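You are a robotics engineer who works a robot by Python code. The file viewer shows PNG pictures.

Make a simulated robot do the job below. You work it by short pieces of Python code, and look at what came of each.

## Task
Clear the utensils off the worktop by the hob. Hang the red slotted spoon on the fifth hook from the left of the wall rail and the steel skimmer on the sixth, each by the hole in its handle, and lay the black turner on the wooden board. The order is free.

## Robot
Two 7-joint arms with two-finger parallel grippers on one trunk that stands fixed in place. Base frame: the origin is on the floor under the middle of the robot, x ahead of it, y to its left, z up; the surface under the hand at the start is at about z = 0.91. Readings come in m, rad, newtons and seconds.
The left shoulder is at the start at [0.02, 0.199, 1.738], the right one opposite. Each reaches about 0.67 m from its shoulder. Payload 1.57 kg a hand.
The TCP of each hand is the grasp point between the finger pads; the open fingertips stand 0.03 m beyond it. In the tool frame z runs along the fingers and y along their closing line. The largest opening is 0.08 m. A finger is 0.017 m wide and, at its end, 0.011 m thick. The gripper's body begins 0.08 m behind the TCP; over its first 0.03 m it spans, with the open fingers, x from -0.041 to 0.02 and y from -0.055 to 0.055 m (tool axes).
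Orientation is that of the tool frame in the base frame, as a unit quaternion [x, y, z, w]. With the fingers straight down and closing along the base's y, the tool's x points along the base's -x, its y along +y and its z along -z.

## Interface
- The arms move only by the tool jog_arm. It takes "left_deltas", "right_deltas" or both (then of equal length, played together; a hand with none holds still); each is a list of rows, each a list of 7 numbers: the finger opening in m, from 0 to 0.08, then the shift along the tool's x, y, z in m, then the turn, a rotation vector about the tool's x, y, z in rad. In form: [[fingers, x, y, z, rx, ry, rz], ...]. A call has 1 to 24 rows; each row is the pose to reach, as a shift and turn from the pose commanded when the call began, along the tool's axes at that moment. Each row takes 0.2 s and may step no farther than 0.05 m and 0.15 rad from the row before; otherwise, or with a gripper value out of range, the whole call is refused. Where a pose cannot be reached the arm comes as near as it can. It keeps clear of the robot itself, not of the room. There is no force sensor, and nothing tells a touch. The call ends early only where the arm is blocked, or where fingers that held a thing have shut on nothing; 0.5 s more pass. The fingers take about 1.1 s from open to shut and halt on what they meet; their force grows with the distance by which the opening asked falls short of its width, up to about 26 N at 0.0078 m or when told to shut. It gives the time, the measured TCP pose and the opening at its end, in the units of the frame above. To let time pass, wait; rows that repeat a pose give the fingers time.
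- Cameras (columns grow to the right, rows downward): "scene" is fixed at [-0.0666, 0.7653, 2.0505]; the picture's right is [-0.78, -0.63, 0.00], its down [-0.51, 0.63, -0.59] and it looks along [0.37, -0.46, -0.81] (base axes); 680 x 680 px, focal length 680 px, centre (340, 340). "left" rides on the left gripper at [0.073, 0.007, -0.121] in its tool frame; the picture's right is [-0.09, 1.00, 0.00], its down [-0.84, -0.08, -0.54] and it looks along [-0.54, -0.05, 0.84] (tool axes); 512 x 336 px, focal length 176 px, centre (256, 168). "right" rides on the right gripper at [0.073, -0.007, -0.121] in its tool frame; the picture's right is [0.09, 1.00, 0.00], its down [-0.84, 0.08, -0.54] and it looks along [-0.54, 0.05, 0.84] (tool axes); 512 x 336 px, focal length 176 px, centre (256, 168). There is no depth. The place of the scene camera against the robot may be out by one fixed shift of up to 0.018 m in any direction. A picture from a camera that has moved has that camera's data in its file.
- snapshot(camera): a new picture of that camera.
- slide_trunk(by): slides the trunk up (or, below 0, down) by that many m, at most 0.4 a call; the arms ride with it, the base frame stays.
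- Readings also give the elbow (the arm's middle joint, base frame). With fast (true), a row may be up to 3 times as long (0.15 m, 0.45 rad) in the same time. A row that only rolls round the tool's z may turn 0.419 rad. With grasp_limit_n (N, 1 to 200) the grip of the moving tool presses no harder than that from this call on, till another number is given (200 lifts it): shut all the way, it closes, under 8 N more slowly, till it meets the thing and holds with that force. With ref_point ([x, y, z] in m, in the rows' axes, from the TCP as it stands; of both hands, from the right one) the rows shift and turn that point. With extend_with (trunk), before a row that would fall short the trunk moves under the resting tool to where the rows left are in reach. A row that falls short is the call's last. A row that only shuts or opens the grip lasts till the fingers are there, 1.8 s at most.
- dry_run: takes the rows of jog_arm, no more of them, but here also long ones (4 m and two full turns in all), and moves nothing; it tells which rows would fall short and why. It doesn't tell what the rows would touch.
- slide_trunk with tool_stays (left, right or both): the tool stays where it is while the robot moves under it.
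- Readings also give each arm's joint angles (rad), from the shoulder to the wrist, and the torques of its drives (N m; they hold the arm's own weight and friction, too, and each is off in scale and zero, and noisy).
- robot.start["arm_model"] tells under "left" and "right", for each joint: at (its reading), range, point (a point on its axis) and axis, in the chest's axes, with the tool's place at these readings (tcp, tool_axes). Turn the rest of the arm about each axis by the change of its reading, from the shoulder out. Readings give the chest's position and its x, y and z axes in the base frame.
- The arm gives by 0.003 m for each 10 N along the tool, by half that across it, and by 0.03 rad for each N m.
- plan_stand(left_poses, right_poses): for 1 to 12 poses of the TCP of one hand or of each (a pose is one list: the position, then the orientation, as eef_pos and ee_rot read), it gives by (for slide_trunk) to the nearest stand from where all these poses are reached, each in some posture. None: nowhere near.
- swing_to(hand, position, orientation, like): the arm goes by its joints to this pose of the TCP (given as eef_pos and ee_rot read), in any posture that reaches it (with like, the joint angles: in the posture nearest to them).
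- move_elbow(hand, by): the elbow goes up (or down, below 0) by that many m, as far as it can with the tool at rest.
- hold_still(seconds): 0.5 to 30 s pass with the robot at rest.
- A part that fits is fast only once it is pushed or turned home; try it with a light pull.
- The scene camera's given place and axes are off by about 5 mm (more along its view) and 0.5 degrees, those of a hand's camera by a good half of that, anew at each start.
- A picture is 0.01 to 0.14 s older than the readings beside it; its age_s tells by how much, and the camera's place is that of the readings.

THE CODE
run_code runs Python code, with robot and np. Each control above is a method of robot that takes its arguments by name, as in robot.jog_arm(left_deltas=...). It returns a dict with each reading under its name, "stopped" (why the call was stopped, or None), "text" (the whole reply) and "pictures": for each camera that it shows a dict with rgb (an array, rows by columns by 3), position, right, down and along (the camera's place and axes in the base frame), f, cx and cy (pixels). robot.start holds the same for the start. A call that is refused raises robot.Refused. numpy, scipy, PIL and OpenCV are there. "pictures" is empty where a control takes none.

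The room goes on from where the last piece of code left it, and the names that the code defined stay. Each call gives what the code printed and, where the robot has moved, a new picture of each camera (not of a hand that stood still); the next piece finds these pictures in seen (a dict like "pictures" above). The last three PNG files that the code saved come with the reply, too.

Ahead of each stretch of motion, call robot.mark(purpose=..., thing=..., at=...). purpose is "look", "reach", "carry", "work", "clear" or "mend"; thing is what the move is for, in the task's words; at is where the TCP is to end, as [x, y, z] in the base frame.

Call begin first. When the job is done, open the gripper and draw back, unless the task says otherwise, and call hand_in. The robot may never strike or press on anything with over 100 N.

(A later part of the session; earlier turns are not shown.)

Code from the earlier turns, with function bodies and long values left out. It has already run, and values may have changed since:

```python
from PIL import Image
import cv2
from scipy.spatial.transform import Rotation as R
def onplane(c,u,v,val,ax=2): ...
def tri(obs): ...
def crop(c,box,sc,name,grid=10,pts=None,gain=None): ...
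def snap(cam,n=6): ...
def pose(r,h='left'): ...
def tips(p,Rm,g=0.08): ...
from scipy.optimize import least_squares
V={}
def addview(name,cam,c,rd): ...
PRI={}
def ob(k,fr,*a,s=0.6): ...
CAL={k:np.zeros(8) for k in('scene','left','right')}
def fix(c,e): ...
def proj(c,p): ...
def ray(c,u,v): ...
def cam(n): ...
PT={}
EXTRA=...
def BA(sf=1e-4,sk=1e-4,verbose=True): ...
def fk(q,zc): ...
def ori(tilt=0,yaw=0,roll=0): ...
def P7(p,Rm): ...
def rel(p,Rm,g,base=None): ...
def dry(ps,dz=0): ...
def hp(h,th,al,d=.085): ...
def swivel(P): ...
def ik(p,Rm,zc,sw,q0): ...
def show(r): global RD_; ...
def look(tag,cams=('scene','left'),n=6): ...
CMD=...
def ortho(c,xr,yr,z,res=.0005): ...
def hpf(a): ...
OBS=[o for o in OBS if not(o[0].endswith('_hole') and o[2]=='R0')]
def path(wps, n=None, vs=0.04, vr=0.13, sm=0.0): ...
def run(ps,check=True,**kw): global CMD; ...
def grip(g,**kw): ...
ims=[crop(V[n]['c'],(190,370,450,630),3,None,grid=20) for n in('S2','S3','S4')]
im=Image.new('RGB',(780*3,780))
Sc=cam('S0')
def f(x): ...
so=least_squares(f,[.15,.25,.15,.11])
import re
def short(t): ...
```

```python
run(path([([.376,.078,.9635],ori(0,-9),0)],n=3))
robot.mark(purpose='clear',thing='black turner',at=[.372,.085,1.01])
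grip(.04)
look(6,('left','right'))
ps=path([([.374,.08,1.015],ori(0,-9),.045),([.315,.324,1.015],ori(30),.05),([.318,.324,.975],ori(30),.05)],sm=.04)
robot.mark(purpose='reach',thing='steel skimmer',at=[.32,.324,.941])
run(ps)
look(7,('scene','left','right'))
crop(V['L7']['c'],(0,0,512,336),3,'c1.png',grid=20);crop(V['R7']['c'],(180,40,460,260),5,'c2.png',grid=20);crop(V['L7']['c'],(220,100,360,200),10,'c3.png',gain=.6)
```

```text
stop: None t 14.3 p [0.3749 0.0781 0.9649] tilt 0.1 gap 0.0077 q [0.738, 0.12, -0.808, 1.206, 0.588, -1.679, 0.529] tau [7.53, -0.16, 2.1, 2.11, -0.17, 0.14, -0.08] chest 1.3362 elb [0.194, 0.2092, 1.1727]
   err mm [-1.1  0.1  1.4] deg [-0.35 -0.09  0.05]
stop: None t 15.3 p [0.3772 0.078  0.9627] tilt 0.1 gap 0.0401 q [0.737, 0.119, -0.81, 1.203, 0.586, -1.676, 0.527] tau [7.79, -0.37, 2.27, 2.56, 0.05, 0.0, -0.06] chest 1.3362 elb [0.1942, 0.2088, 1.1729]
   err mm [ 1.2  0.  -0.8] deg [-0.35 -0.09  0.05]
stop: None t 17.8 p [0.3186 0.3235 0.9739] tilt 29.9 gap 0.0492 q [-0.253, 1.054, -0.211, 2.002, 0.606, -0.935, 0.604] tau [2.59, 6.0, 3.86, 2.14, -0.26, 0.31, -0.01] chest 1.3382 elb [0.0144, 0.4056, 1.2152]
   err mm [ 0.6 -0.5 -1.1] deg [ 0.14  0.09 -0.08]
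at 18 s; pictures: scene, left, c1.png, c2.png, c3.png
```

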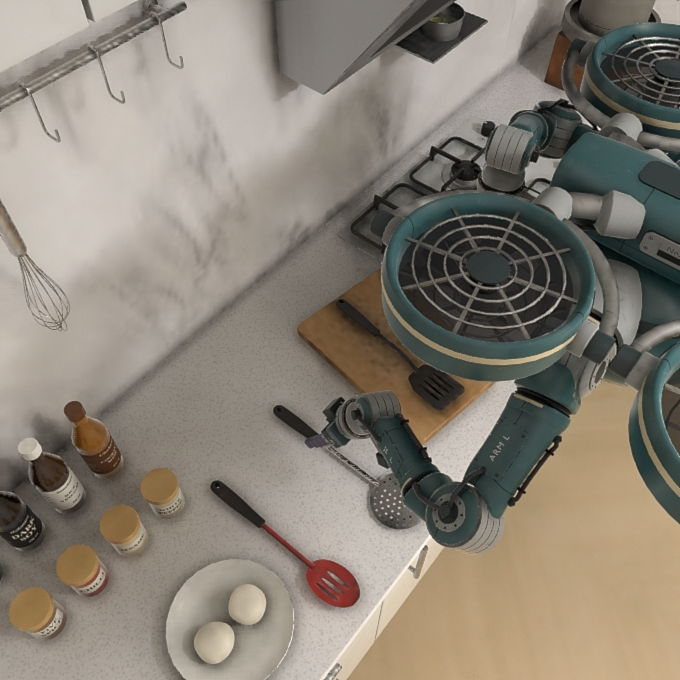

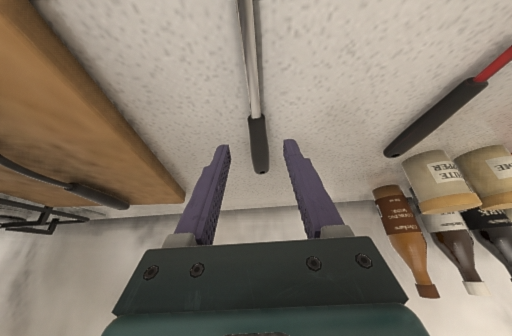

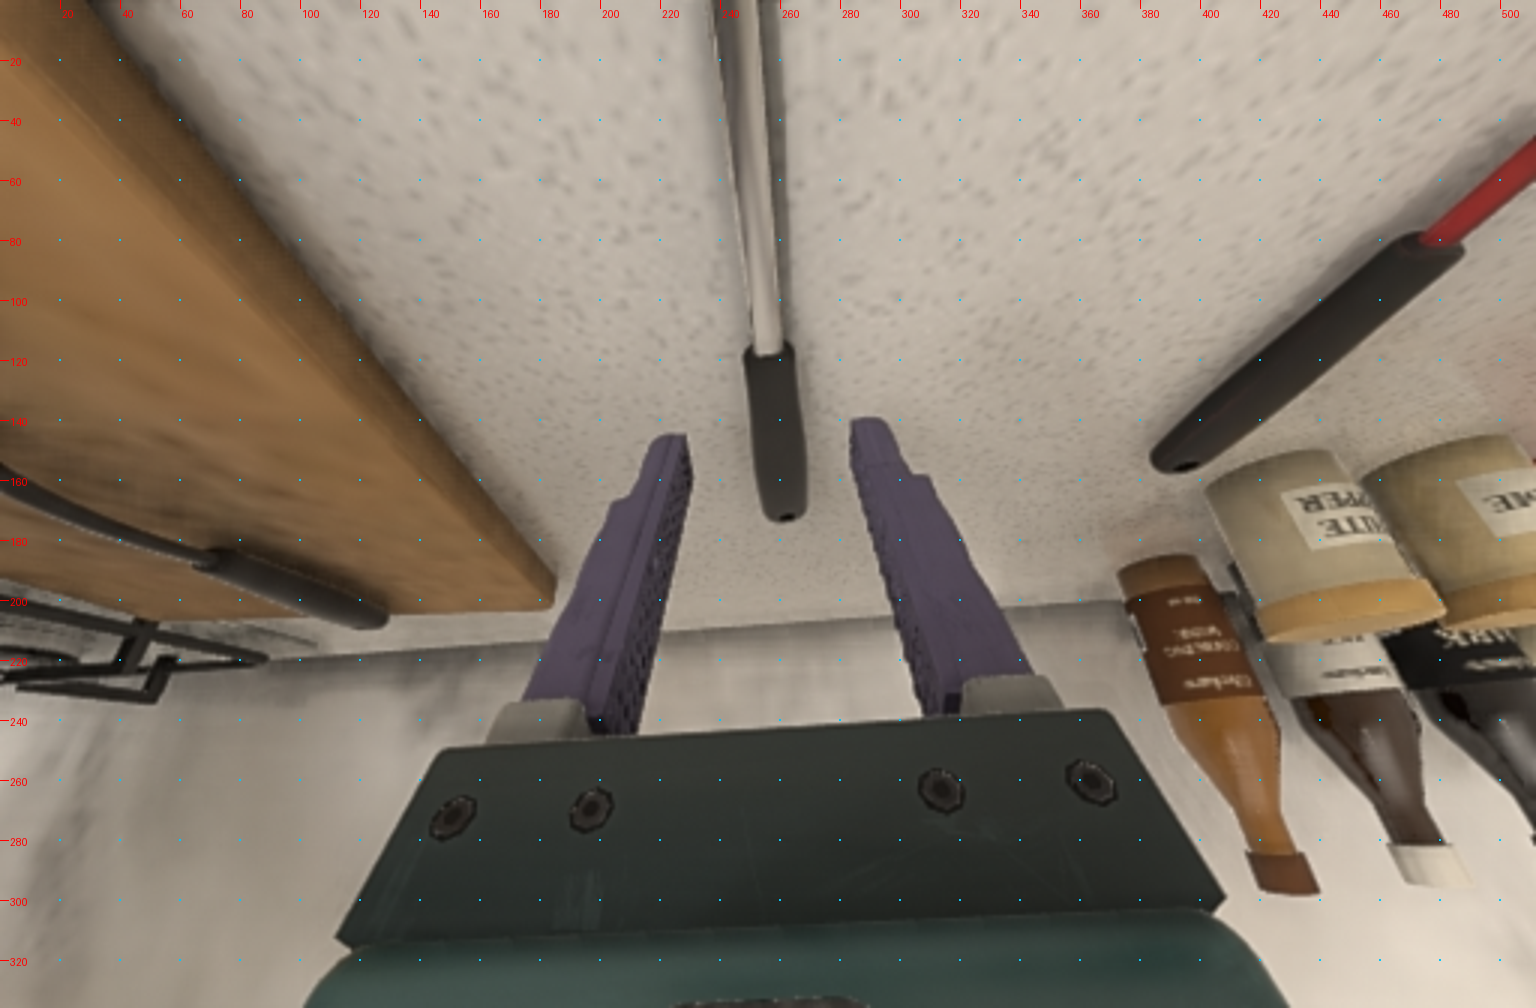

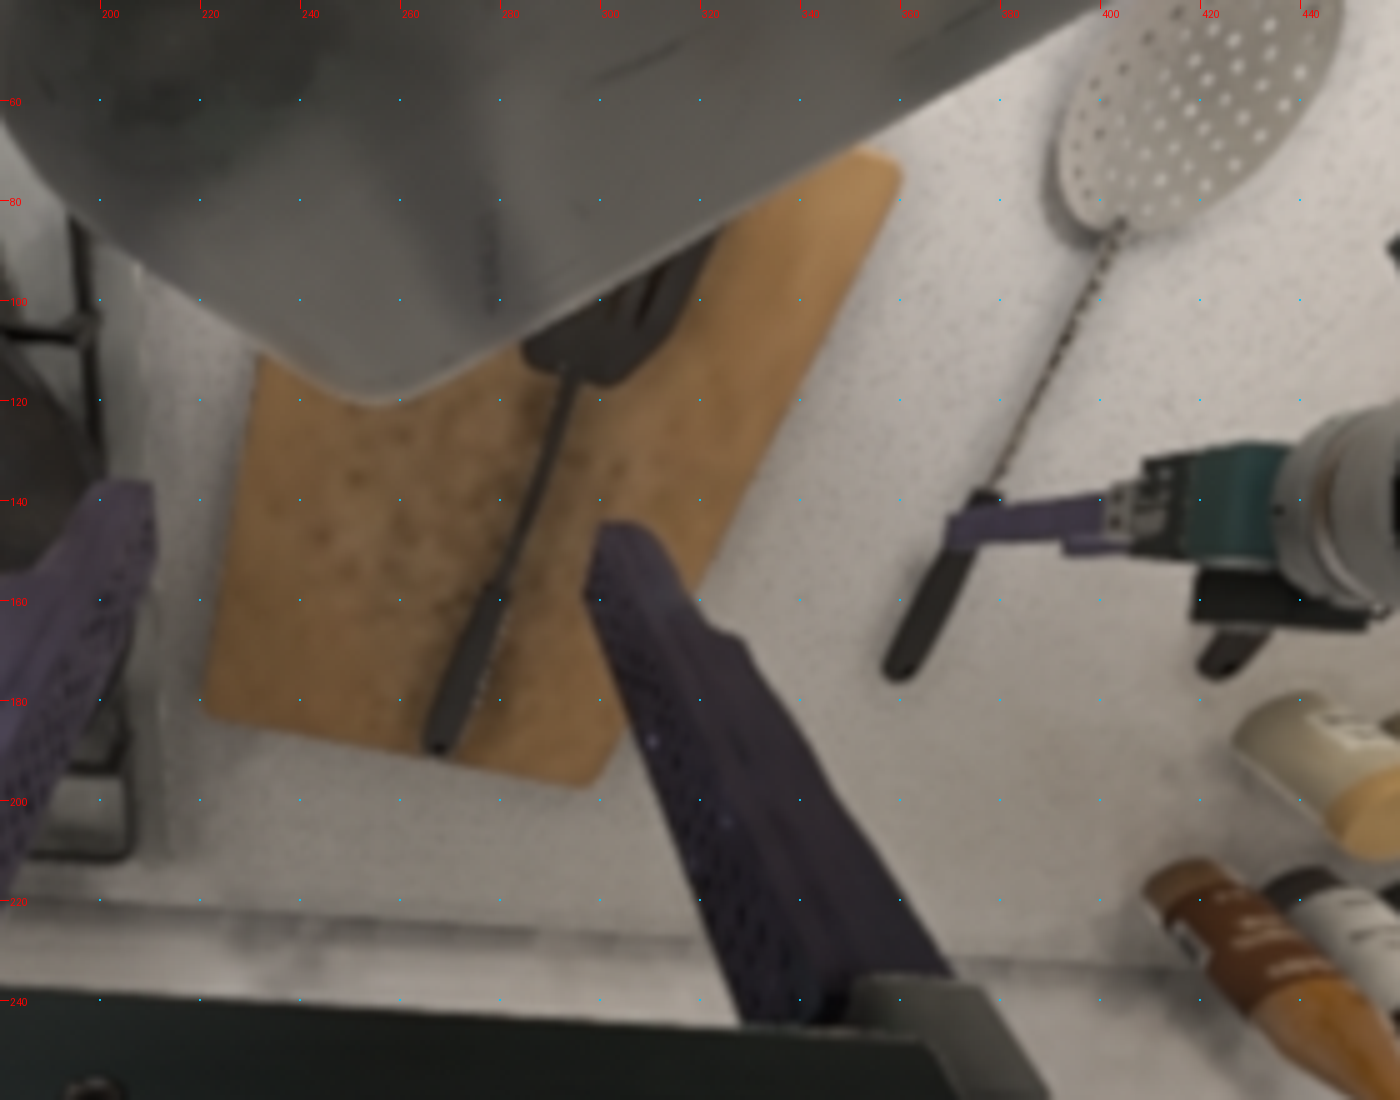

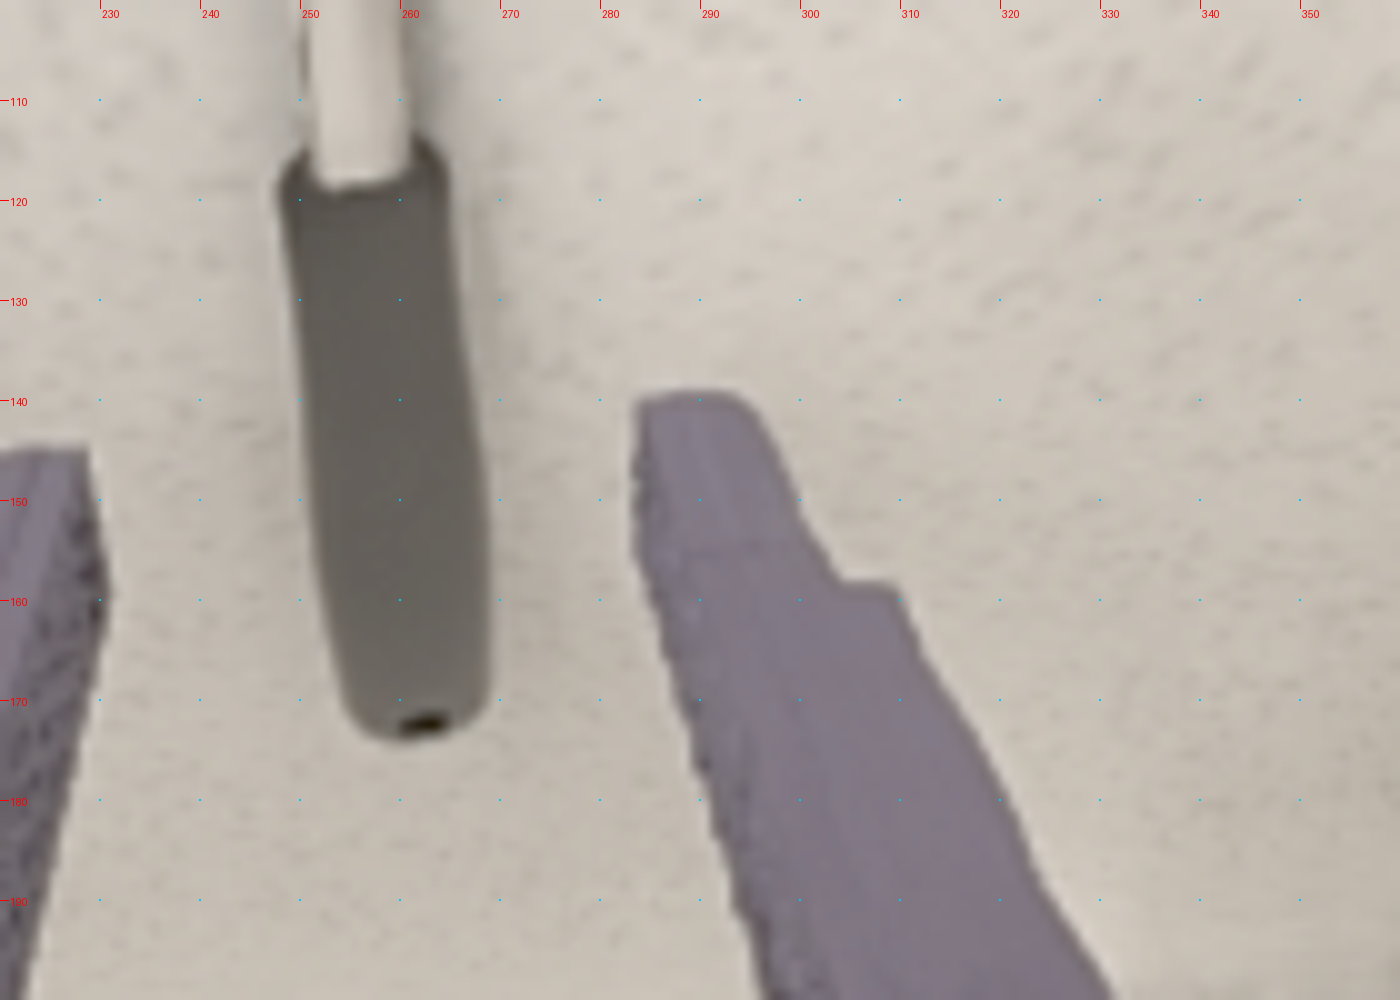

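```python
for n in sorted(V):
    if n[0]=='L':
        c=V[n]['c'];p,M=V[n]['L'];print(n,M.T@(c['position']-p),M.T@c['along'],M.T@c['right'])
def match(ref,others,x,y,z,h=.016,thr=.75):
    box=((x-h-.006,x+h+.006),(y-h-.006,y+h+.006))
    T=hpf(ortho(cam(ref),*box,z))[12:-12,12:-12];o=[(ref,*proj(cam(ref),[x,y,z]))]
    for n in others:
        c=cam(n);u,v=proj(c,[x,y,z])
        if not(10<u<c['rgb'].shape[1]-10 and 10<v<c['rgb'].shape[0]-10): continue
        m=cv2.matchTemplate(hpf(ortho(c,*box,z)),T,cv2.TM_CCOEFF_NORMED);a,b=np.unravel_index(m.argmax(),m.shape)
        if m.max()>thr and 0<a<m.shape[0]-1 and 0<b<m.shape[1]-1:
            da=(m[a-1,b]-m[a+1,b])/(2*(m[a-1,b]-2*m[a,b]+m[a+1,b]));db=(m[a,b-1]-m[a,b+1])/(2*(m[a,b-1]-2*m[a,b]+m[a,b+1]))
            o.append((n,*proj(c,[x-(a+da-12)*.0005,y-(b+db-12)*.0005,z])))
    return o
OBS=[o for o in OBS if not re.match(r'w\d\d',o[0])]
for k in list(PT):
    if re.match(r'w\d\d',k): del PT[k]
WN=[]
for i,(x,y) in enumerate([(.25,.37),(.29,.375),(.34,.375),(.25,.465),(.29,.465),(.34,.465),(.25,.27),(.30,.26),(.36,.26),(.42,.25),(.49,.27),(.48,.36),(.49,.45),(.53,.40),(.36,.58),(.31,.56),(.37,.65),(.38,.72),(.40,.375),(.6,.25),(.12,.24)]):
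    o=match('S0',['L1','L2','L3','L4','L5','L6','L7'],x,y,.9105);print((x,y),[a[0] for a in o])
    if len(o)>2:
        WN.append('w%02d'%i)
        for n,u,v in o: OBS.append(('w%02d'%i,'W',n,u,v,0.3))
def darkc(n,u,v,r=4,frac=.5):
    g=V[n]['c']['f32'].mean(2);x0,y0=int(u)-r,int(v)-r;a=g[y0:y0+2*r+1,x0:x0+2*r+1]
    bg=np.median(a[a<85]);w=np.clip(bg-(1-frac)*.5*(bg-a.min())-a,0,None);Y,X=np.mgrid[:a.shape[0],:a.shape[1]]
    return float((w*X).sum()/w.sum()+x0+.5),float((w*Y).sum()/w.sum()+y0+.5)
for k,n,u,v,r in [('sk_hole','L4',188.5,234.3,5),('sp_hole','L4',343.8,212.9,6),('sp_hole','L3',344.3,213.3,6),('sk_hole','L7',262.3,172.3,4),('sp_hole','L7',395.5,155,5),('sk_hole','L5',492,132,7)]:
    a=darkc(n,u,v,r);print(k,n,a);ob(k,'W',n,*a,s=.35)
EXTRA=EXTRA[:1]+[lambda P:[(P[k][2]-P[WN[0]][2])/.0001 for k in WN[1:]]]
DP={}
def tpose(n,side='L',D=None):
    p,M=V[n][side];d=(DP if D is None else D).get(side+n[1:])
    return (p,M) if d is None else (p+d[:3],R.from_rotvec(d[3:]).as_matrix()@M)
def cam(n,E=None,D=None):
    c=fix(V[n]['c'],(CAL if E is None else E)[V[n]['cam']]);d=(DP if D is None else D).get(n)
    if n[0]!='S' and d is not None:
        p=V[n][n[0]][0];Q=R.from_rotvec(d[3:]).as_matrix();c['position']=p+d[:3]+Q@(c['position']-p)
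        for k in('right','down','along'): c[k]=Q@c[k]
    return c
def BA(verbose=(),sf=1e-4,sk=1e-4):
    global COV
    names=sorted({o[0] for o in OBS})
    for k in names:
        if k not in PT: PT[k]=PRI[k][0].copy() if k in PRI else tri([(cam(o[2]),o[3],o[4]) for o in OBS if o[0]==k])[0]
    cams=['scene','left','right']
    sig={'scene':[.01,.01,.012,.008,.008,.008,sf,sk],'left':[.002,.002,.003,.005,.005,.005,sf,sk],'right':[.002,.002,.003,.005,.005,.005,sf,sk]}
    vs=sorted({o[2] for o in OBS});ds=sorted({v for v in vs if v[0]!='S'}|{o[1]+o[2][1:] for o in OBS if o[1]!='W'})
    x=np.concatenate([CAL[c] for c in cams]+[PT[k] for k in names]+[DP.get(d,np.zeros(6)) for d in ds]);n1=24+3*len(names)
    idx={k:i for i,k in enumerate(names)};G={}
    for v in vs:
        ii=[i for i,o in enumerate(OBS) if o[2]==v]
        G[v]=(ii,np.array([idx[OBS[i][0]] for i in ii]),np.array([OBS[i][1] for i in ii]),np.array([OBS[i][3:5] for i in ii]),np.array([OBS[i][5] for i in ii]))
    def res(x,raw=False):
        E={c:x[8*i:8*i+8] for i,c in enumerate(cams)};X=x[24:n1].reshape(-1,3);P=dict(zip(names,X));Dm=x[n1:].reshape(-1,6);D=dict(zip(ds,Dm))
        out=np.zeros((len(OBS),2))
        for v in vs:
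            ii,pi,fr,uv,s=G[v];Y=X[pi]
            for sd in 'LR':
                m=fr==sd
                if m.any(): p,M=tpose(v,sd,D);Y[m]=Y[m]@M.T+p
            e=proj(cam(v,E,D),Y)-uv;out[ii]=e if raw else e/s[:,None]
        if raw: return out
        return np.concatenate([out.ravel()]+[E[c]/sig[c] for c in cams]+[(P[k]-PRI[k][0])/PRI[k][1] for k in PRI if k in P]+[np.array(f(P)) for f in EXTRA]+[(Dm/np.array([.0007]*3+[.002]*3)).ravel()])
    for it in range(3):
        r0=res(x);J=np.stack([(res(x+1e-6*e)-r0)/1e-6 for e in np.eye(len(x))],1);w=1/np.sqrt(np.sqrt(1+(r0/3)**2))
        x=x-np.linalg.lstsq(J*w[:,None],r0*w,rcond=None)[0]
    C=np.linalg.pinv(J.T@J);sd=np.sqrt(np.diag(C));COV=(C,names,ds)
    for i,c in enumerate(cams): CAL[c]=x[8*i:8*i+8].copy();print(c,CAL[c],'+-',sd[8*i:8*i+8])
    for i,d in enumerate(ds): DP[d]=x[n1+6*i:n1+6*i+6].copy()
    e=res(x,True)
    for i,k in enumerate(names):
        PT[k]=x[24+3*i:27+3*i].copy()
        if any(k.startswith(q) for q in verbose): print(k,PT[k],'sd',np.round(sd[24+3*i:27+3*i]*1e3,1),' '.join('%s(%.1f,%.1f)'%(o[2],*e[j]) for j,o in enumerate(OBS) if o[0]==k))
    print('chi2',(res(x)**2).sum(),len(r0)-len(x))
import time;t0=time.time()
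BA(['sk','sp','w00','w08','hook','tA']);print(time.time()-t0)
for d in DP: print(d,np.round(DP[d]*1e3,1))
print(onplane(cam('L7'),256.3,117.5,PT['sk_neck'][0],0))
```

```text
L0 [ 0.073   0.0063 -0.1215] [-0.5425 -0.0497  0.8386] [-0.0927  0.9957 -0.0009]
L1 [ 0.0754  0.0054 -0.121 ] [-0.5419 -0.05    0.8389] [-0.0952  0.9954 -0.0021]
L2 [ 0.075   0.0051 -0.1219] [-0.5387 -0.0497  0.841 ] [-0.0925  0.9957 -0.0003]
L3 [ 0.0744  0.0043 -0.1198] [-0.5386 -0.0509  0.841 ] [-0.0933  0.9956  0.0005]
L4 [ 0.0744  0.0044 -0.1197] [-0.5389 -0.0512  0.8408] [-0.0932  0.9957  0.0008]
L5 [ 0.0731  0.0039 -0.1214] [-0.5388 -0.0495  0.8409] [-0.0901  0.9959  0.001 ]
L6 [ 0.074   0.0065 -0.1216] [-0.5391 -0.049   0.8408] [-0.0919  0.9957 -0.0009]
L7 [ 0.0737  0.0058 -0.1218] [-0.5402 -0.0489  0.8401] [-0.0894  0.996   0.0005]
(0.25, 0.37) ['S0', 'L1', 'L2', 'L3', 'L4']
(0.29, 0.375) ['S0', 'L1', 'L2', 'L3', 'L4', 'L7']
(0.34, 0.375) ['S0', 'L1', 'L2', 'L7']
(0.25, 0.465) ['S0', 'L1', 'L2']
(0.29, 0.465) ['S0', 'L1', 'L2', 'L3', 'L4', 'L7']
(0.34, 0.465) ['S0', 'L1', 'L2', 'L4', 'L7']
(0.25, 0.27) ['S0', 'L1', 'L2', 'L3', 'L4']
(0.3, 0.26) ['S0', 'L1', 'L2', 'L3', 'L4', 'L7']
(0.36, 0.26) ['S0', 'L2', 'L3', 'L4', 'L5', 'L6']
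(0.42, 0.25) ['S0', 'L3', 'L4', 'L5', 'L6']
(0.49, 0.27) ['S0', 'L5', 'L6']
(0.48, 0.36) ['S0', 'L1', 'L2']
(0.49, 0.45) ['S0', 'L1', 'L2']
(0.53, 0.4) ['S0', 'L1', 'L2']
(0.36, 0.58) ['S0', 'L1', 'L2', 'L3', 'L4']
(0.31, 0.56) ['S0', 'L1', 'L3']
(0.37, 0.65) ['S0', 'L1', 'L2']
(0.38, 0.72) ['S0', 'L1', 'L2']
(0.4, 0.375) ['S0', 'L1', 'L2']
(0.6, 0.25) ['S0', 'L5', 'L6']
(0.12, 0.24) ['S0']
sk_hole L4 (188.6364312882421, 234.43935009095418)
sp_hole L4 (343.9652742996427, 213.21731944305319)
sp_hole L3 (344.41543056853743, 213.54686471329296)
sk_hole L7 (262.5263685869877, 172.3566924620235)
sp_hole L7 (395.43039000667494, 155.56236292552686)
sk_hole L5 (491.80826516550854, 132.1139795349928)
scene [ 0.0041 -0.0049  0.0029 -0.0028  0.0013 -0.0076 -0.     -0.    ] +- [0.0015 0.0018 0.0019 0.0015 0.0014 0.0017 0.0001 0.0001]
left [-0.0013 -0.0022  0.0011  0.0028  0.006   0.0002  0.     -0.    ] +- [0.0002 0.0005 0.0008 0.0014 0.0014 0.0015 0.0001 0.0001]
right [ 0.0006 -0.0018  0.0018 -0.0038 -0.0021  0.0011 -0.     -0.    ] +- [0.0002 0.0005 0.0008 0.0021 0.0017 0.0022 0.0001 0.0001]
hook4tip [0.6208 0.4492 1.5411] sd [1.9 1.2 1.5] S0(0.1,0.2) R0(-0.1,0.4)
hook4top [0.6554 0.4494 1.5849] sd [3.3 2.  2.2] S0(-0.2,-0.9) R0(0.5,-1.8)
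sk_hole [0.4319 0.3249 0.9243] sd [0.7 0.5 0.9] S0(-0.0,0.1) L0(0.0,0.5) L2(0.0,-0.3) L1(-0.2,0.0) R1(0.3,0.4) L4(0.0,-0.1) L7(-0.0,0.1) L5(0.0,0.1)
sk_neck [0.3217 0.324  0.9193] sd [0.8 0.8 1.8] S0(0.1,0.5) L0(-0.2,0.1) R0(0.2,-0.1) L2(-0.2,0.1) L1(0.1,0.4) R1(-0.1,-0.1)
sp_bowl [0.1917 0.5086 0.9208] sd [1.1 1.  3.3] S0(-0.3,-0.1) L0(-0.1,-0.2) R0(-0.1,-0.4)
sp_hole [0.4128 0.5081 0.9237] sd [1.  0.7 1.1] S0(0.0,0.2) L0(-0.0,0.4) R1(-0.4,0.2) L4(-0.0,0.0) L3(-0.1,-0.1) L7(0.1,0.1)
sp_neck [0.3026 0.5083 0.9213] sd [0.8 0.8 1.7] S0(0.0,0.0) L0(-0.0,-0.3) R0(-0.1,-0.3) L2(0.0,0.4) L1(0.0,-0.0) R1(0.1,-0.5)
sp_slot [0.1454 0.5104 0.9165] sd [1.1 1.1 3.2] S0(0.0,0.0) L0(0.0,0.0) R0(0.0,0.0)
tA [-0.0082 -0.0401  0.0275] sd [0.4 0.3 0.8] L0(0.6,0.0) S0(-0.2,-0.3)
w00 [0.2501 0.3697 0.9093] sd [0.6 0.4 0.9] S0(0.0,0.0) L1(0.0,0.0) L2(0.0,0.0) L3(-0.0,0.0) L4(0.0,-0.0)
w08 [0.3604 0.2587 0.9093] sd [0.6 0.5 0.9] S0(-0.0,-0.1) L2(0.1,0.0) L3(-0.0,0.0) L4(-0.0,0.0) L5(0.0,0.1) L6(-0.0,-0.1)
chi2 67.77257096501813 272
0.48122501373291016
L0 [-0.2 -0.  -0.  -0.5  0.5 -1.1]
L1 [-0.1 -0.1 -0.3 -1.   0.4  1.4]
L2 [ 0.6 -0.4 -1.5 -0.6  0.5 -0.7]
L3 [0.  0.6 0.6 0.2 0.4 0.6]
L4 [ 0.4  0.7  0.3  1.  -0.4  0.4]
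L5 [ 0.2  0.8  0.5  1.3 -0.4  0.3]
L6 [-0.1 -0.4  0.2  0.1 -0.8 -0.2]
L7 [-0.6 -1.  -0.2  0.3 -0.4 -0.3]
R0 [ 0.1 -0.1  0.   0.2 -0.4 -1.1]
R1 [-0.3  0.1  0.   0.2  0.4  1.1]
[0.3217 0.3239 0.9184]
at 18 s; pictures: none, as the robot has not moved
```

```python
# one consistent hand pose per view: mean of the TCP reading and the pose that the camera's data imply
MT=np.mean([V[n]['L'][1].T@(V[n]['c']['position']-V[n]['L'][0]) for n in V if n[0]=='L'],0)
def cm(c): return np.stack([c['right'],c['down'],c['along']],1)
MR=R.from_matrix([V[n]['L'][1].T@cm(V[n]['c']) for n in V if n[0]=='L']).mean().as_matrix()
def unify(tag):
    v=V['L%s'%tag]
    if v.get('uni'): return
    c=v['c'];p,M=v['L'];M2=R.from_matrix(cm(c)@MR.T).as_matrix();p2=c['position']-M2@MT
    v['raw']=(p,M,p2,M2);Mm=R.from_matrix([M,M2]).mean().as_matrix();pm=(p+p2)/2
    c['position']=pm+Mm@MT;c['right'],c['down'],c['along']=(Mm@MR).T;v['uni']=True
    for s in 'LSR':
        if s+str(tag) in V: V[s+str(tag)]['L']=(pm,Mm)
for t in range(8):
    unify(t);print(t,V['L%d'%t]['raw'][0],V['L%d'%t]['raw'][2])
def look(tag,cams=('scene','left'),n=6):
    for c in cams: addview(c[0].upper()+str(tag),c,snap(c,n if c!='scene' else 3),RD_)
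    if 'left' in cams: unify(tag);V['L%s'%tag]['cmd']=(CMD[0].copy(),CMD[1].copy())
PRI['w00']=(np.array([.25,.37,.91]),np.array([1,1,.002]))
BA(['sk','sp_h','sp_n','w00','hook'])
for t in range(8): print(t,tpose('L%d'%t)[0])
run(path([([.3205,.3243,.9412],ori(30,.4),.04)],n=3))
look(8,('scene','left'))
e=proj(cam('L8'),PT['sk_hole']);a=darkc('L8',*e,4);print(e,a)
crop(V['L8']['c'],(200,110,320,220),10,'c1.png',gain=.6,pts=[e,proj(cam('L8'),PT['sk_neck'])])
b=darkc('S8',279.3,409.5,3);print(b)
if np.hypot(*(e-a))<2 and np.hypot(b[0]-279.3,b[1]-409.5)<1:
    grip(0.0)
    look(9,('scene','left','right'))
    crop(V['L9']['c'],(200,110,320,220),10,'c2.png',gain=.6)
```

```text
0 [0.2701 0.4001 1.5944] [0.2716 0.4013 1.595 ]
1 [0.2717 0.4007 1.1961] [0.2707 0.4008 1.1963]
2 [0.3304 0.4179 1.0207] [0.3294 0.4178 1.0214]
3 [0.3314 0.4187 0.9437] [0.331  0.4177 0.9423]
4 [0.3312 0.419  0.944 ] [0.3308 0.418  0.9426]
5 [0.3756 0.0791 0.9848] [0.3763 0.0777 0.985 ]
6 [0.3772 0.078  0.9627] [0.3774 0.0794 0.9632]
7 [0.3186 0.3235 0.9739] [0.3187 0.3242 0.9747]
scene [ 0.0037 -0.0043  0.0022 -0.002   0.0002 -0.0067 -0.     -0.    ] +- [0.0015 0.0017 0.0019 0.0015 0.0014 0.0017 0.0001 0.0001]
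left [-0.0001 -0.0012  0.0016  0.0015  0.0062  0.001   0.     -0.    ] +- [0.0002 0.0005 0.0008 0.0014 0.0014 0.0015 0.0001 0.0001]
right [ 0.0006 -0.0021  0.0021 -0.0051 -0.0018  0.0021 -0.     -0.    ] +- [0.0002 0.0005 0.0008 0.0021 0.0017 0.0022 0.0001 0.0001]
hook4tip [0.6223 0.4499 1.5416] sd [1.9 1.2 1.5] S0(0.1,0.2) R0(-0.1,0.4)
hook4top [0.6568 0.45   1.5855] sd [3.3 2.  2.2] S0(-0.2,-0.9) R0(0.5,-1.8)
sk_hole [0.4336 0.326  0.9247] sd [0.7 0.5 0.9] S0(-0.0,0.1) L0(0.0,0.6) L2(-0.0,-0.3) L1(-0.2,0.0) R1(0.4,0.5) L4(0.0,-0.1) L7(-0.1,0.1) L5(0.0,0.1)
sk_neck [0.3233 0.3251 0.9192] sd [0.8 0.8 1.7] S0(0.1,0.5) L0(-0.2,0.1) R0(0.2,-0.1) L2(-0.2,0.1) L1(0.1,0.3) R1(-0.1,-0.0)
sp_hole [0.4145 0.5093 0.9243] sd [1.  0.7 1.1] S0(0.0,0.1) L0(0.0,0.5) R1(-0.3,0.3) L4(-0.0,0.0) L3(-0.1,-0.1) L7(0.1,0.1)
sp_neck [0.3042 0.5096 0.9215] sd [0.8 0.8 1.7] S0(0.0,0.0) L0(0.0,-0.2) R0(-0.1,-0.2) L2(0.0,0.4) L1(-0.0,-0.0) R1(0.1,-0.5)
w00 [0.2517 0.371  0.9097] sd [0.6 0.4 0.8] S0(0.0,0.0) L1(0.0,-0.0) L2(0.0,-0.0) L3(-0.0,0.0) L4(0.0,-0.0)
chi2 56.97211617049808 275
0 [0.2709 0.4007 1.5948]
1 [0.2709 0.4007 1.1961]
2 [0.33   0.4175 1.0201]
3 [0.3311 0.4183 0.9432]
4 [0.3313 0.4187 0.9431]
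5 [0.3762 0.0788 0.9853]
6 [0.3772 0.0789 0.9635]
7 [0.3184 0.3231 0.9741]
stop: None t 18.7 p [0.3213 0.3238 0.9405] tilt 30.0 gap 0.0401 q [-0.204, 0.955, -0.286, 1.862, 0.543, -0.864, 0.552] tau [1.95, 5.78, 3.55, 1.92, -0.22, 0.3, -0.05] chest 1.3382 elb [0.0155, 0.3891, 1.194]
   err mm [ 0.8 -0.5 -0.7] deg [ 0.1  -0.02  0.1 ]
[262.8764 192.8647] (262.2178975382568, 193.5)
(279.0694147800085, 409.81888082016235)
stop: None t 19.6 p [0.3209 0.3235 0.9405] tilt 30.0 gap 0.0188 q [-0.206, 0.955, -0.284, 1.866, 0.543, -0.864, 0.553] tau [2.62, 5.63, 3.61, 1.96, -0.28, 0.34, -0.04] chest 1.3382 elb [0.0155, 0.3891, 1.194]
   err mm [ 0.4 -0.8 -0.7] deg [ 0.1  -0.02  0.1 ]
at 20 s; pictures: scene, left, c1.png, c2.png
```

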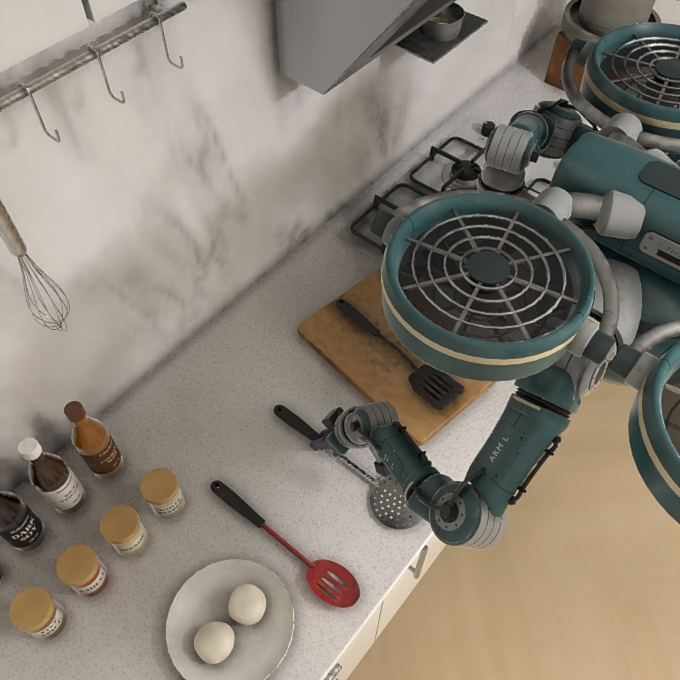

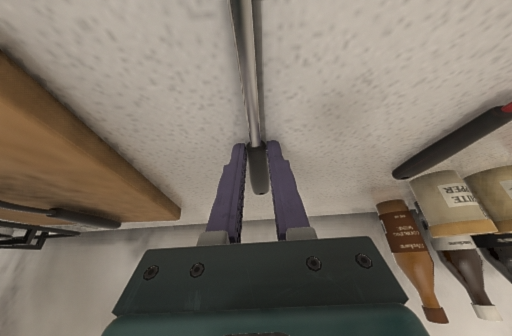

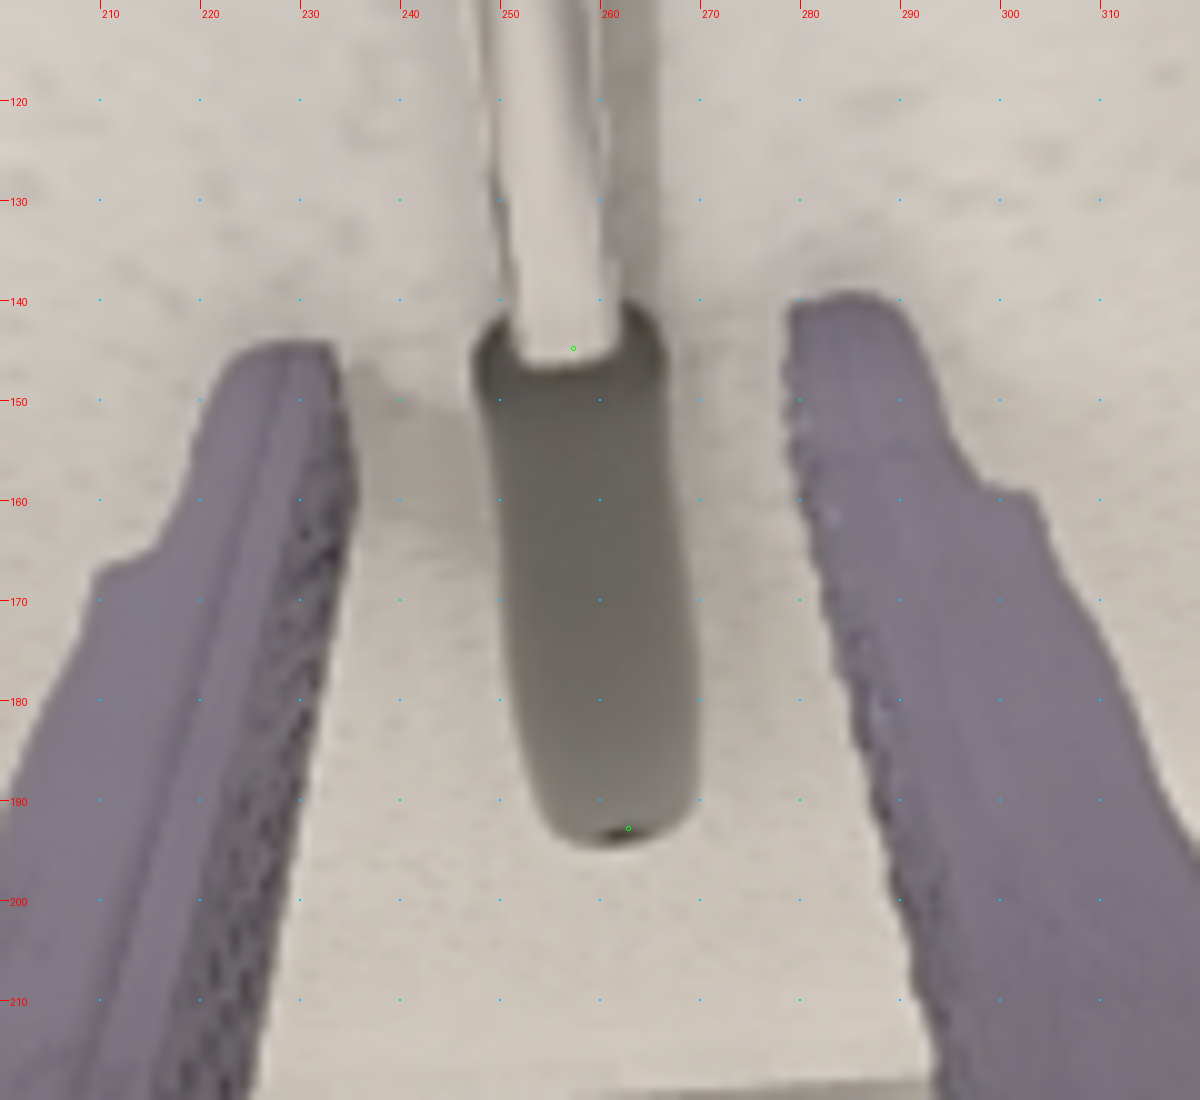

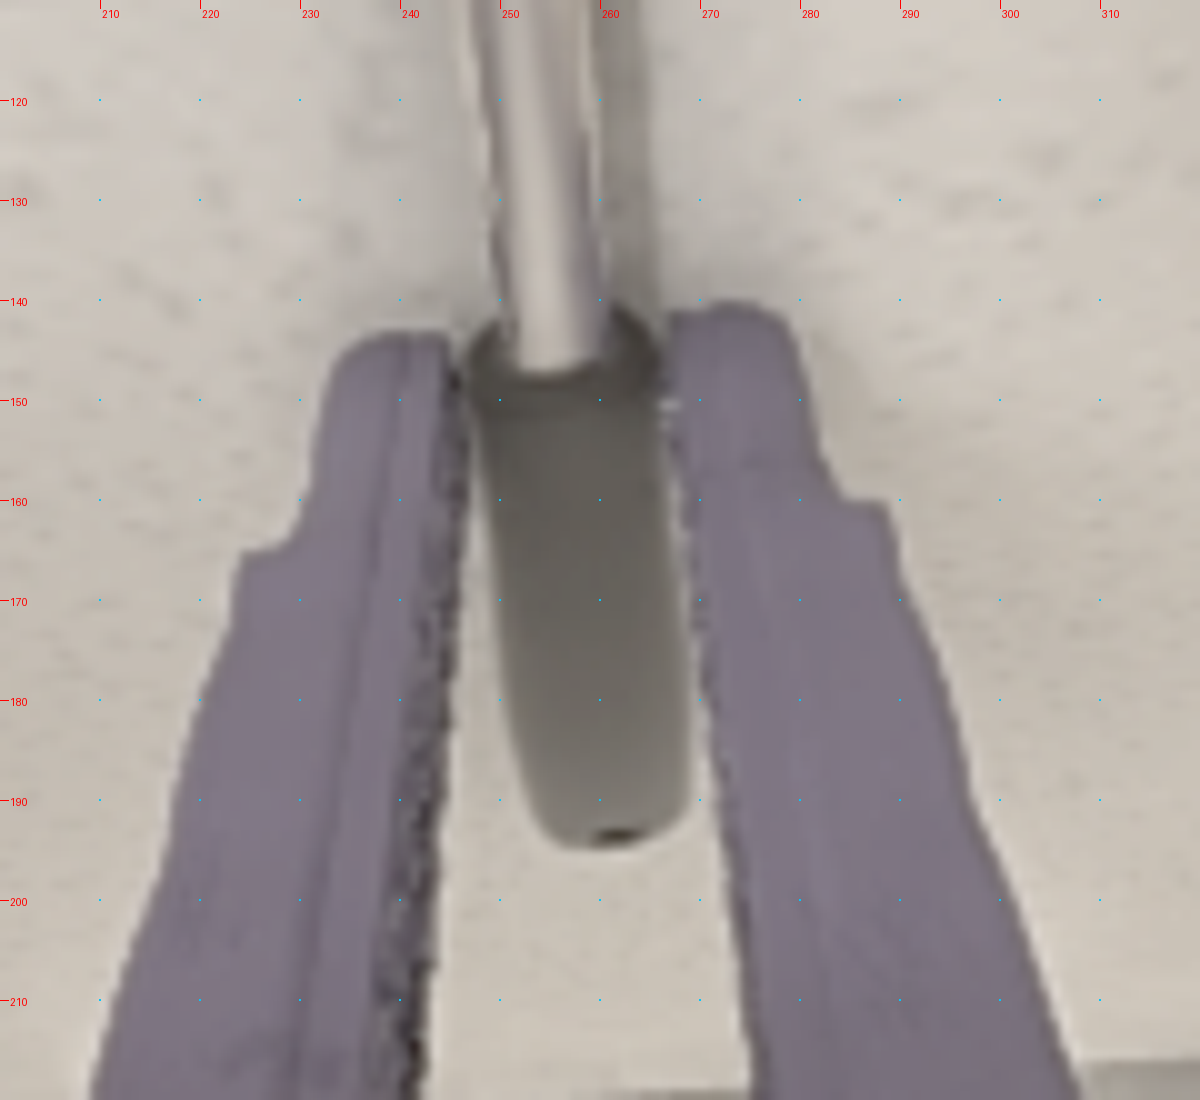

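```python
print(darkc('L9',262,193.4,4),darkc('S9',279.3,409.5,3))
robot.mark(purpose='carry',thing='steel skimmer',at=[.61,.25,1.41])
run(path([([.33,.322,.99],ori(30,.4),0)],n=4))
look(10,('scene','left','right'))
crop(V['L10']['c'],(200,110,320,220),10,'c2.png',gain=.6);crop(V['R10']['c'],(330,0,512,220),5,'c3.png',grid=20)
print(darkc('L10',262,193.4,4))
```

```text
(261.8492327822053, 193.5) (279.37890625, 409.3362630208333)
stop: None t 20.9 p [0.3287 0.3222 0.9893] tilt 30.0 gap 0.0187 q [-0.185, 1.058, -0.213, 2.012, 0.642, -1.002, 0.599] tau [3.77, 6.18, 3.86, 1.69, -0.14, 0.37, -0.11] chest 1.3382 elb [0.0245, 0.4042, 1.2126]
   err mm [-1.3  0.2 -0.7] deg [ 0.13 -0.02 -0.01]
(260.6289256198347, 190.93471074380165)
at 21 s; pictures: scene, left, c2.png, c3.png
```

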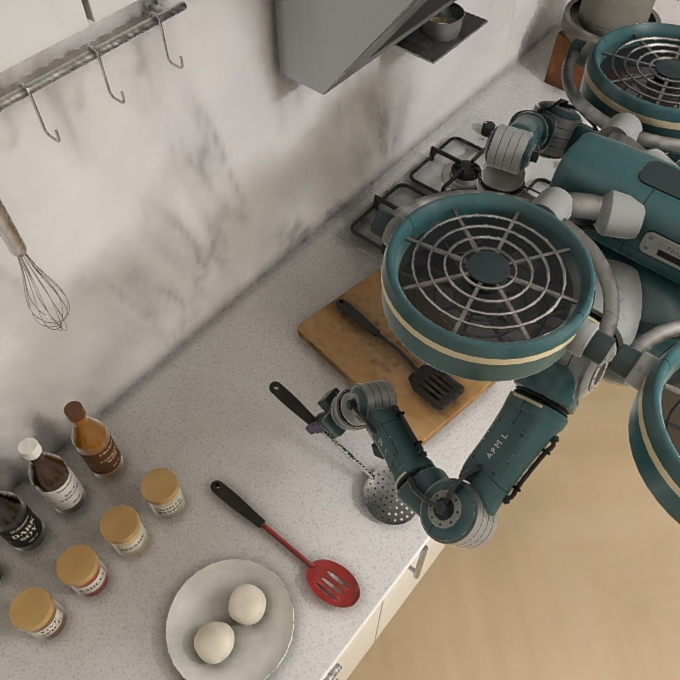

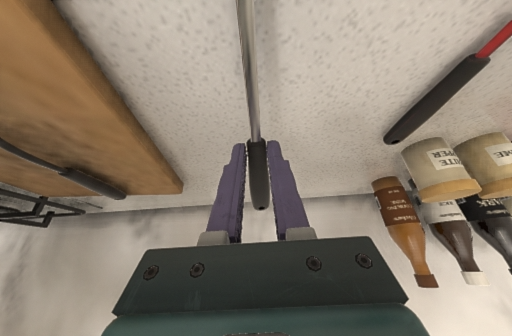

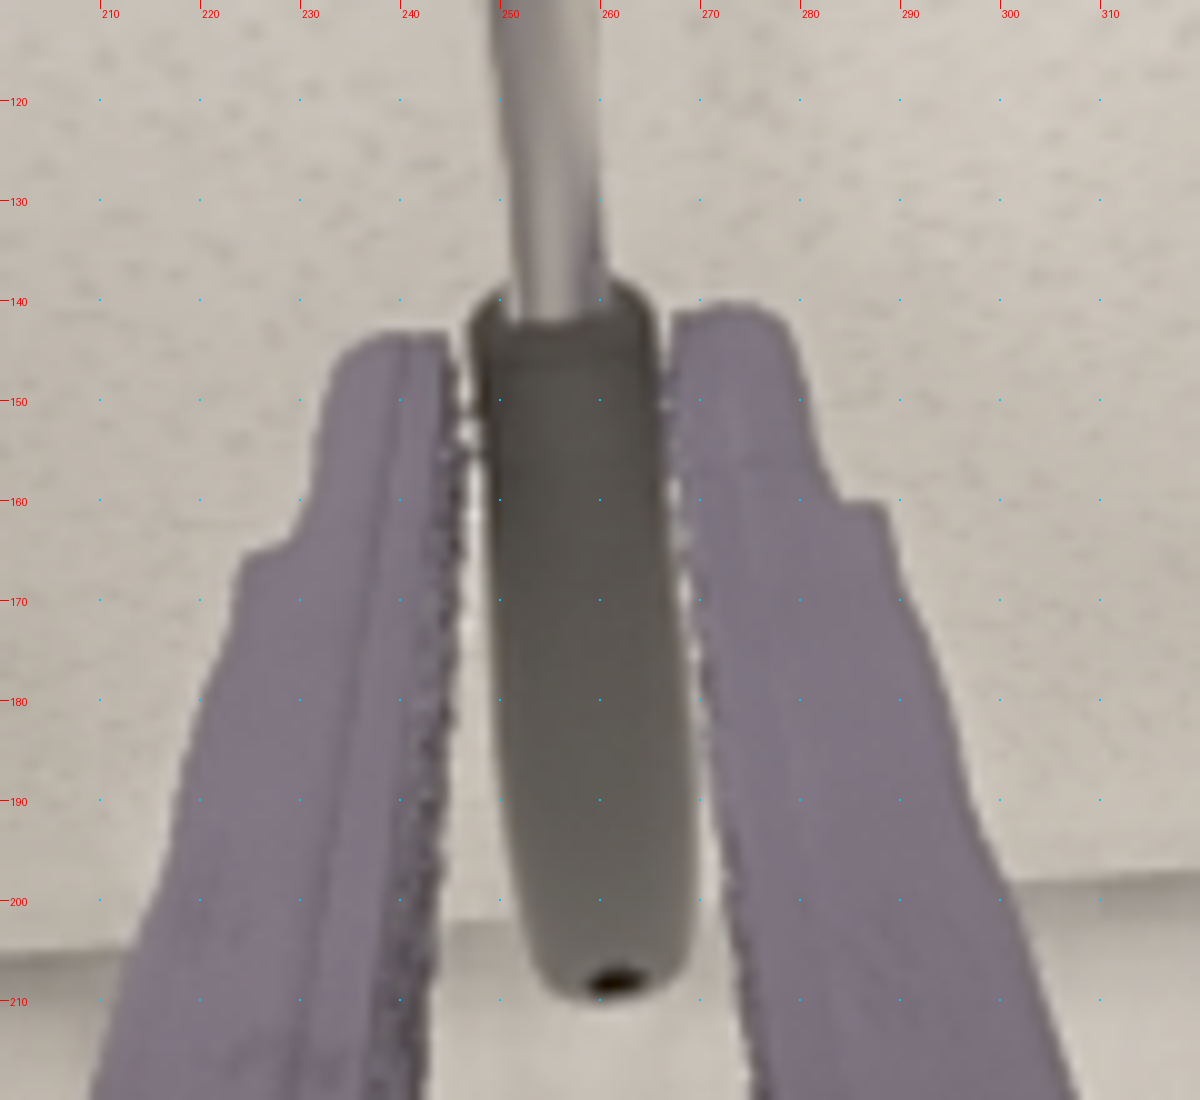

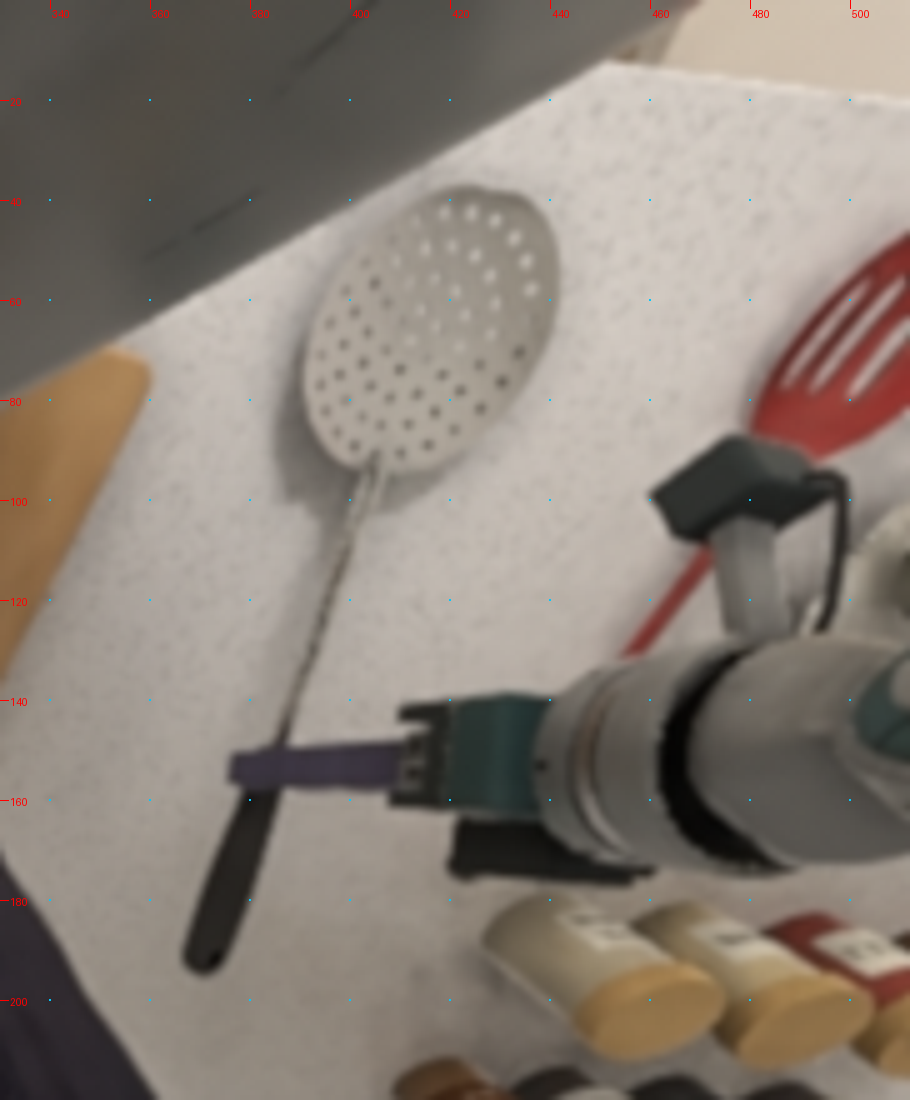

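```python
print([onplane(cam('R1'),u,v,.3245,1) for u,v in [(378,137),(386,120.5),(393,108),(398.5,97),(402.5,88)]])
print([onplane(cam('S0'),u,v,.3245,1) for u,v in [(325,445),(340,456.5),(355,467.5),(370,478.5),(378,484.5)]])
robot.mark(purpose='mend',thing='steel skimmer',at=[.247,.324,.942])
run(path([([.3205,.3243,.9422],ori(30,.4),0)],n=4))
grip(.038)
look(11,('scene','left','right'))
crop(V['L11']['c'],(180,0,340,220),6,'c2.png',gain=.6);crop(V['R11']['c'],(330,0,512,220),6,'c3.png',grid=10);crop(V['S11']['c'],(260,390,440,540),7,'c1.png',grid=10)
```

```text
[array([0.3206, 0.3245, 0.9192]), array([0.2777, 0.3245, 0.9184]), array([0.2472, 0.3245, 0.9207]), array([0.2228, 0.3245, 0.9206]), array([0.2042, 0.3245, 0.9191])]
[array([0.3212, 0.3245, 0.9162]), array([0.2852, 0.3245, 0.9153]), array([0.25  , 0.3245, 0.9163]), array([0.2155, 0.3245, 0.9173]), array([0.1974, 0.3245, 0.9173])]
stop: None t 22.0 p [0.3191 0.3228 0.944 ] tilt 30.0 gap 0.0187 q [-0.209, 0.962, -0.278, 1.874, 0.548, -0.871, 0.555] tau [2.57, 5.42, 3.76, 2.05, -0.25, 0.41, -0.06] chest 1.3382 elb [0.0149, 0.3918, 1.1946]
   err mm [-1.4 -1.5  1.8] deg [ 0.1  -0.02  0.1 ]
stop: None t 23.0 p [0.3192 0.3229 0.944 ] tilt 30.0 gap 0.0374 q [-0.211, 0.962, -0.278, 1.876, 0.548, -0.871, 0.555] tau [2.54, 5.94, 3.52, 2.08, -0.18, 0.42, -0.07] chest 1.3382 elb [0.0149, 0.3918, 1.1946]
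   err mm [-1.3 -1.4  1.8] deg [ 0.1  -0.02  0.1 ]
at 23 s; pictures: scene, left, c2.png, c3.png, c1.png
```

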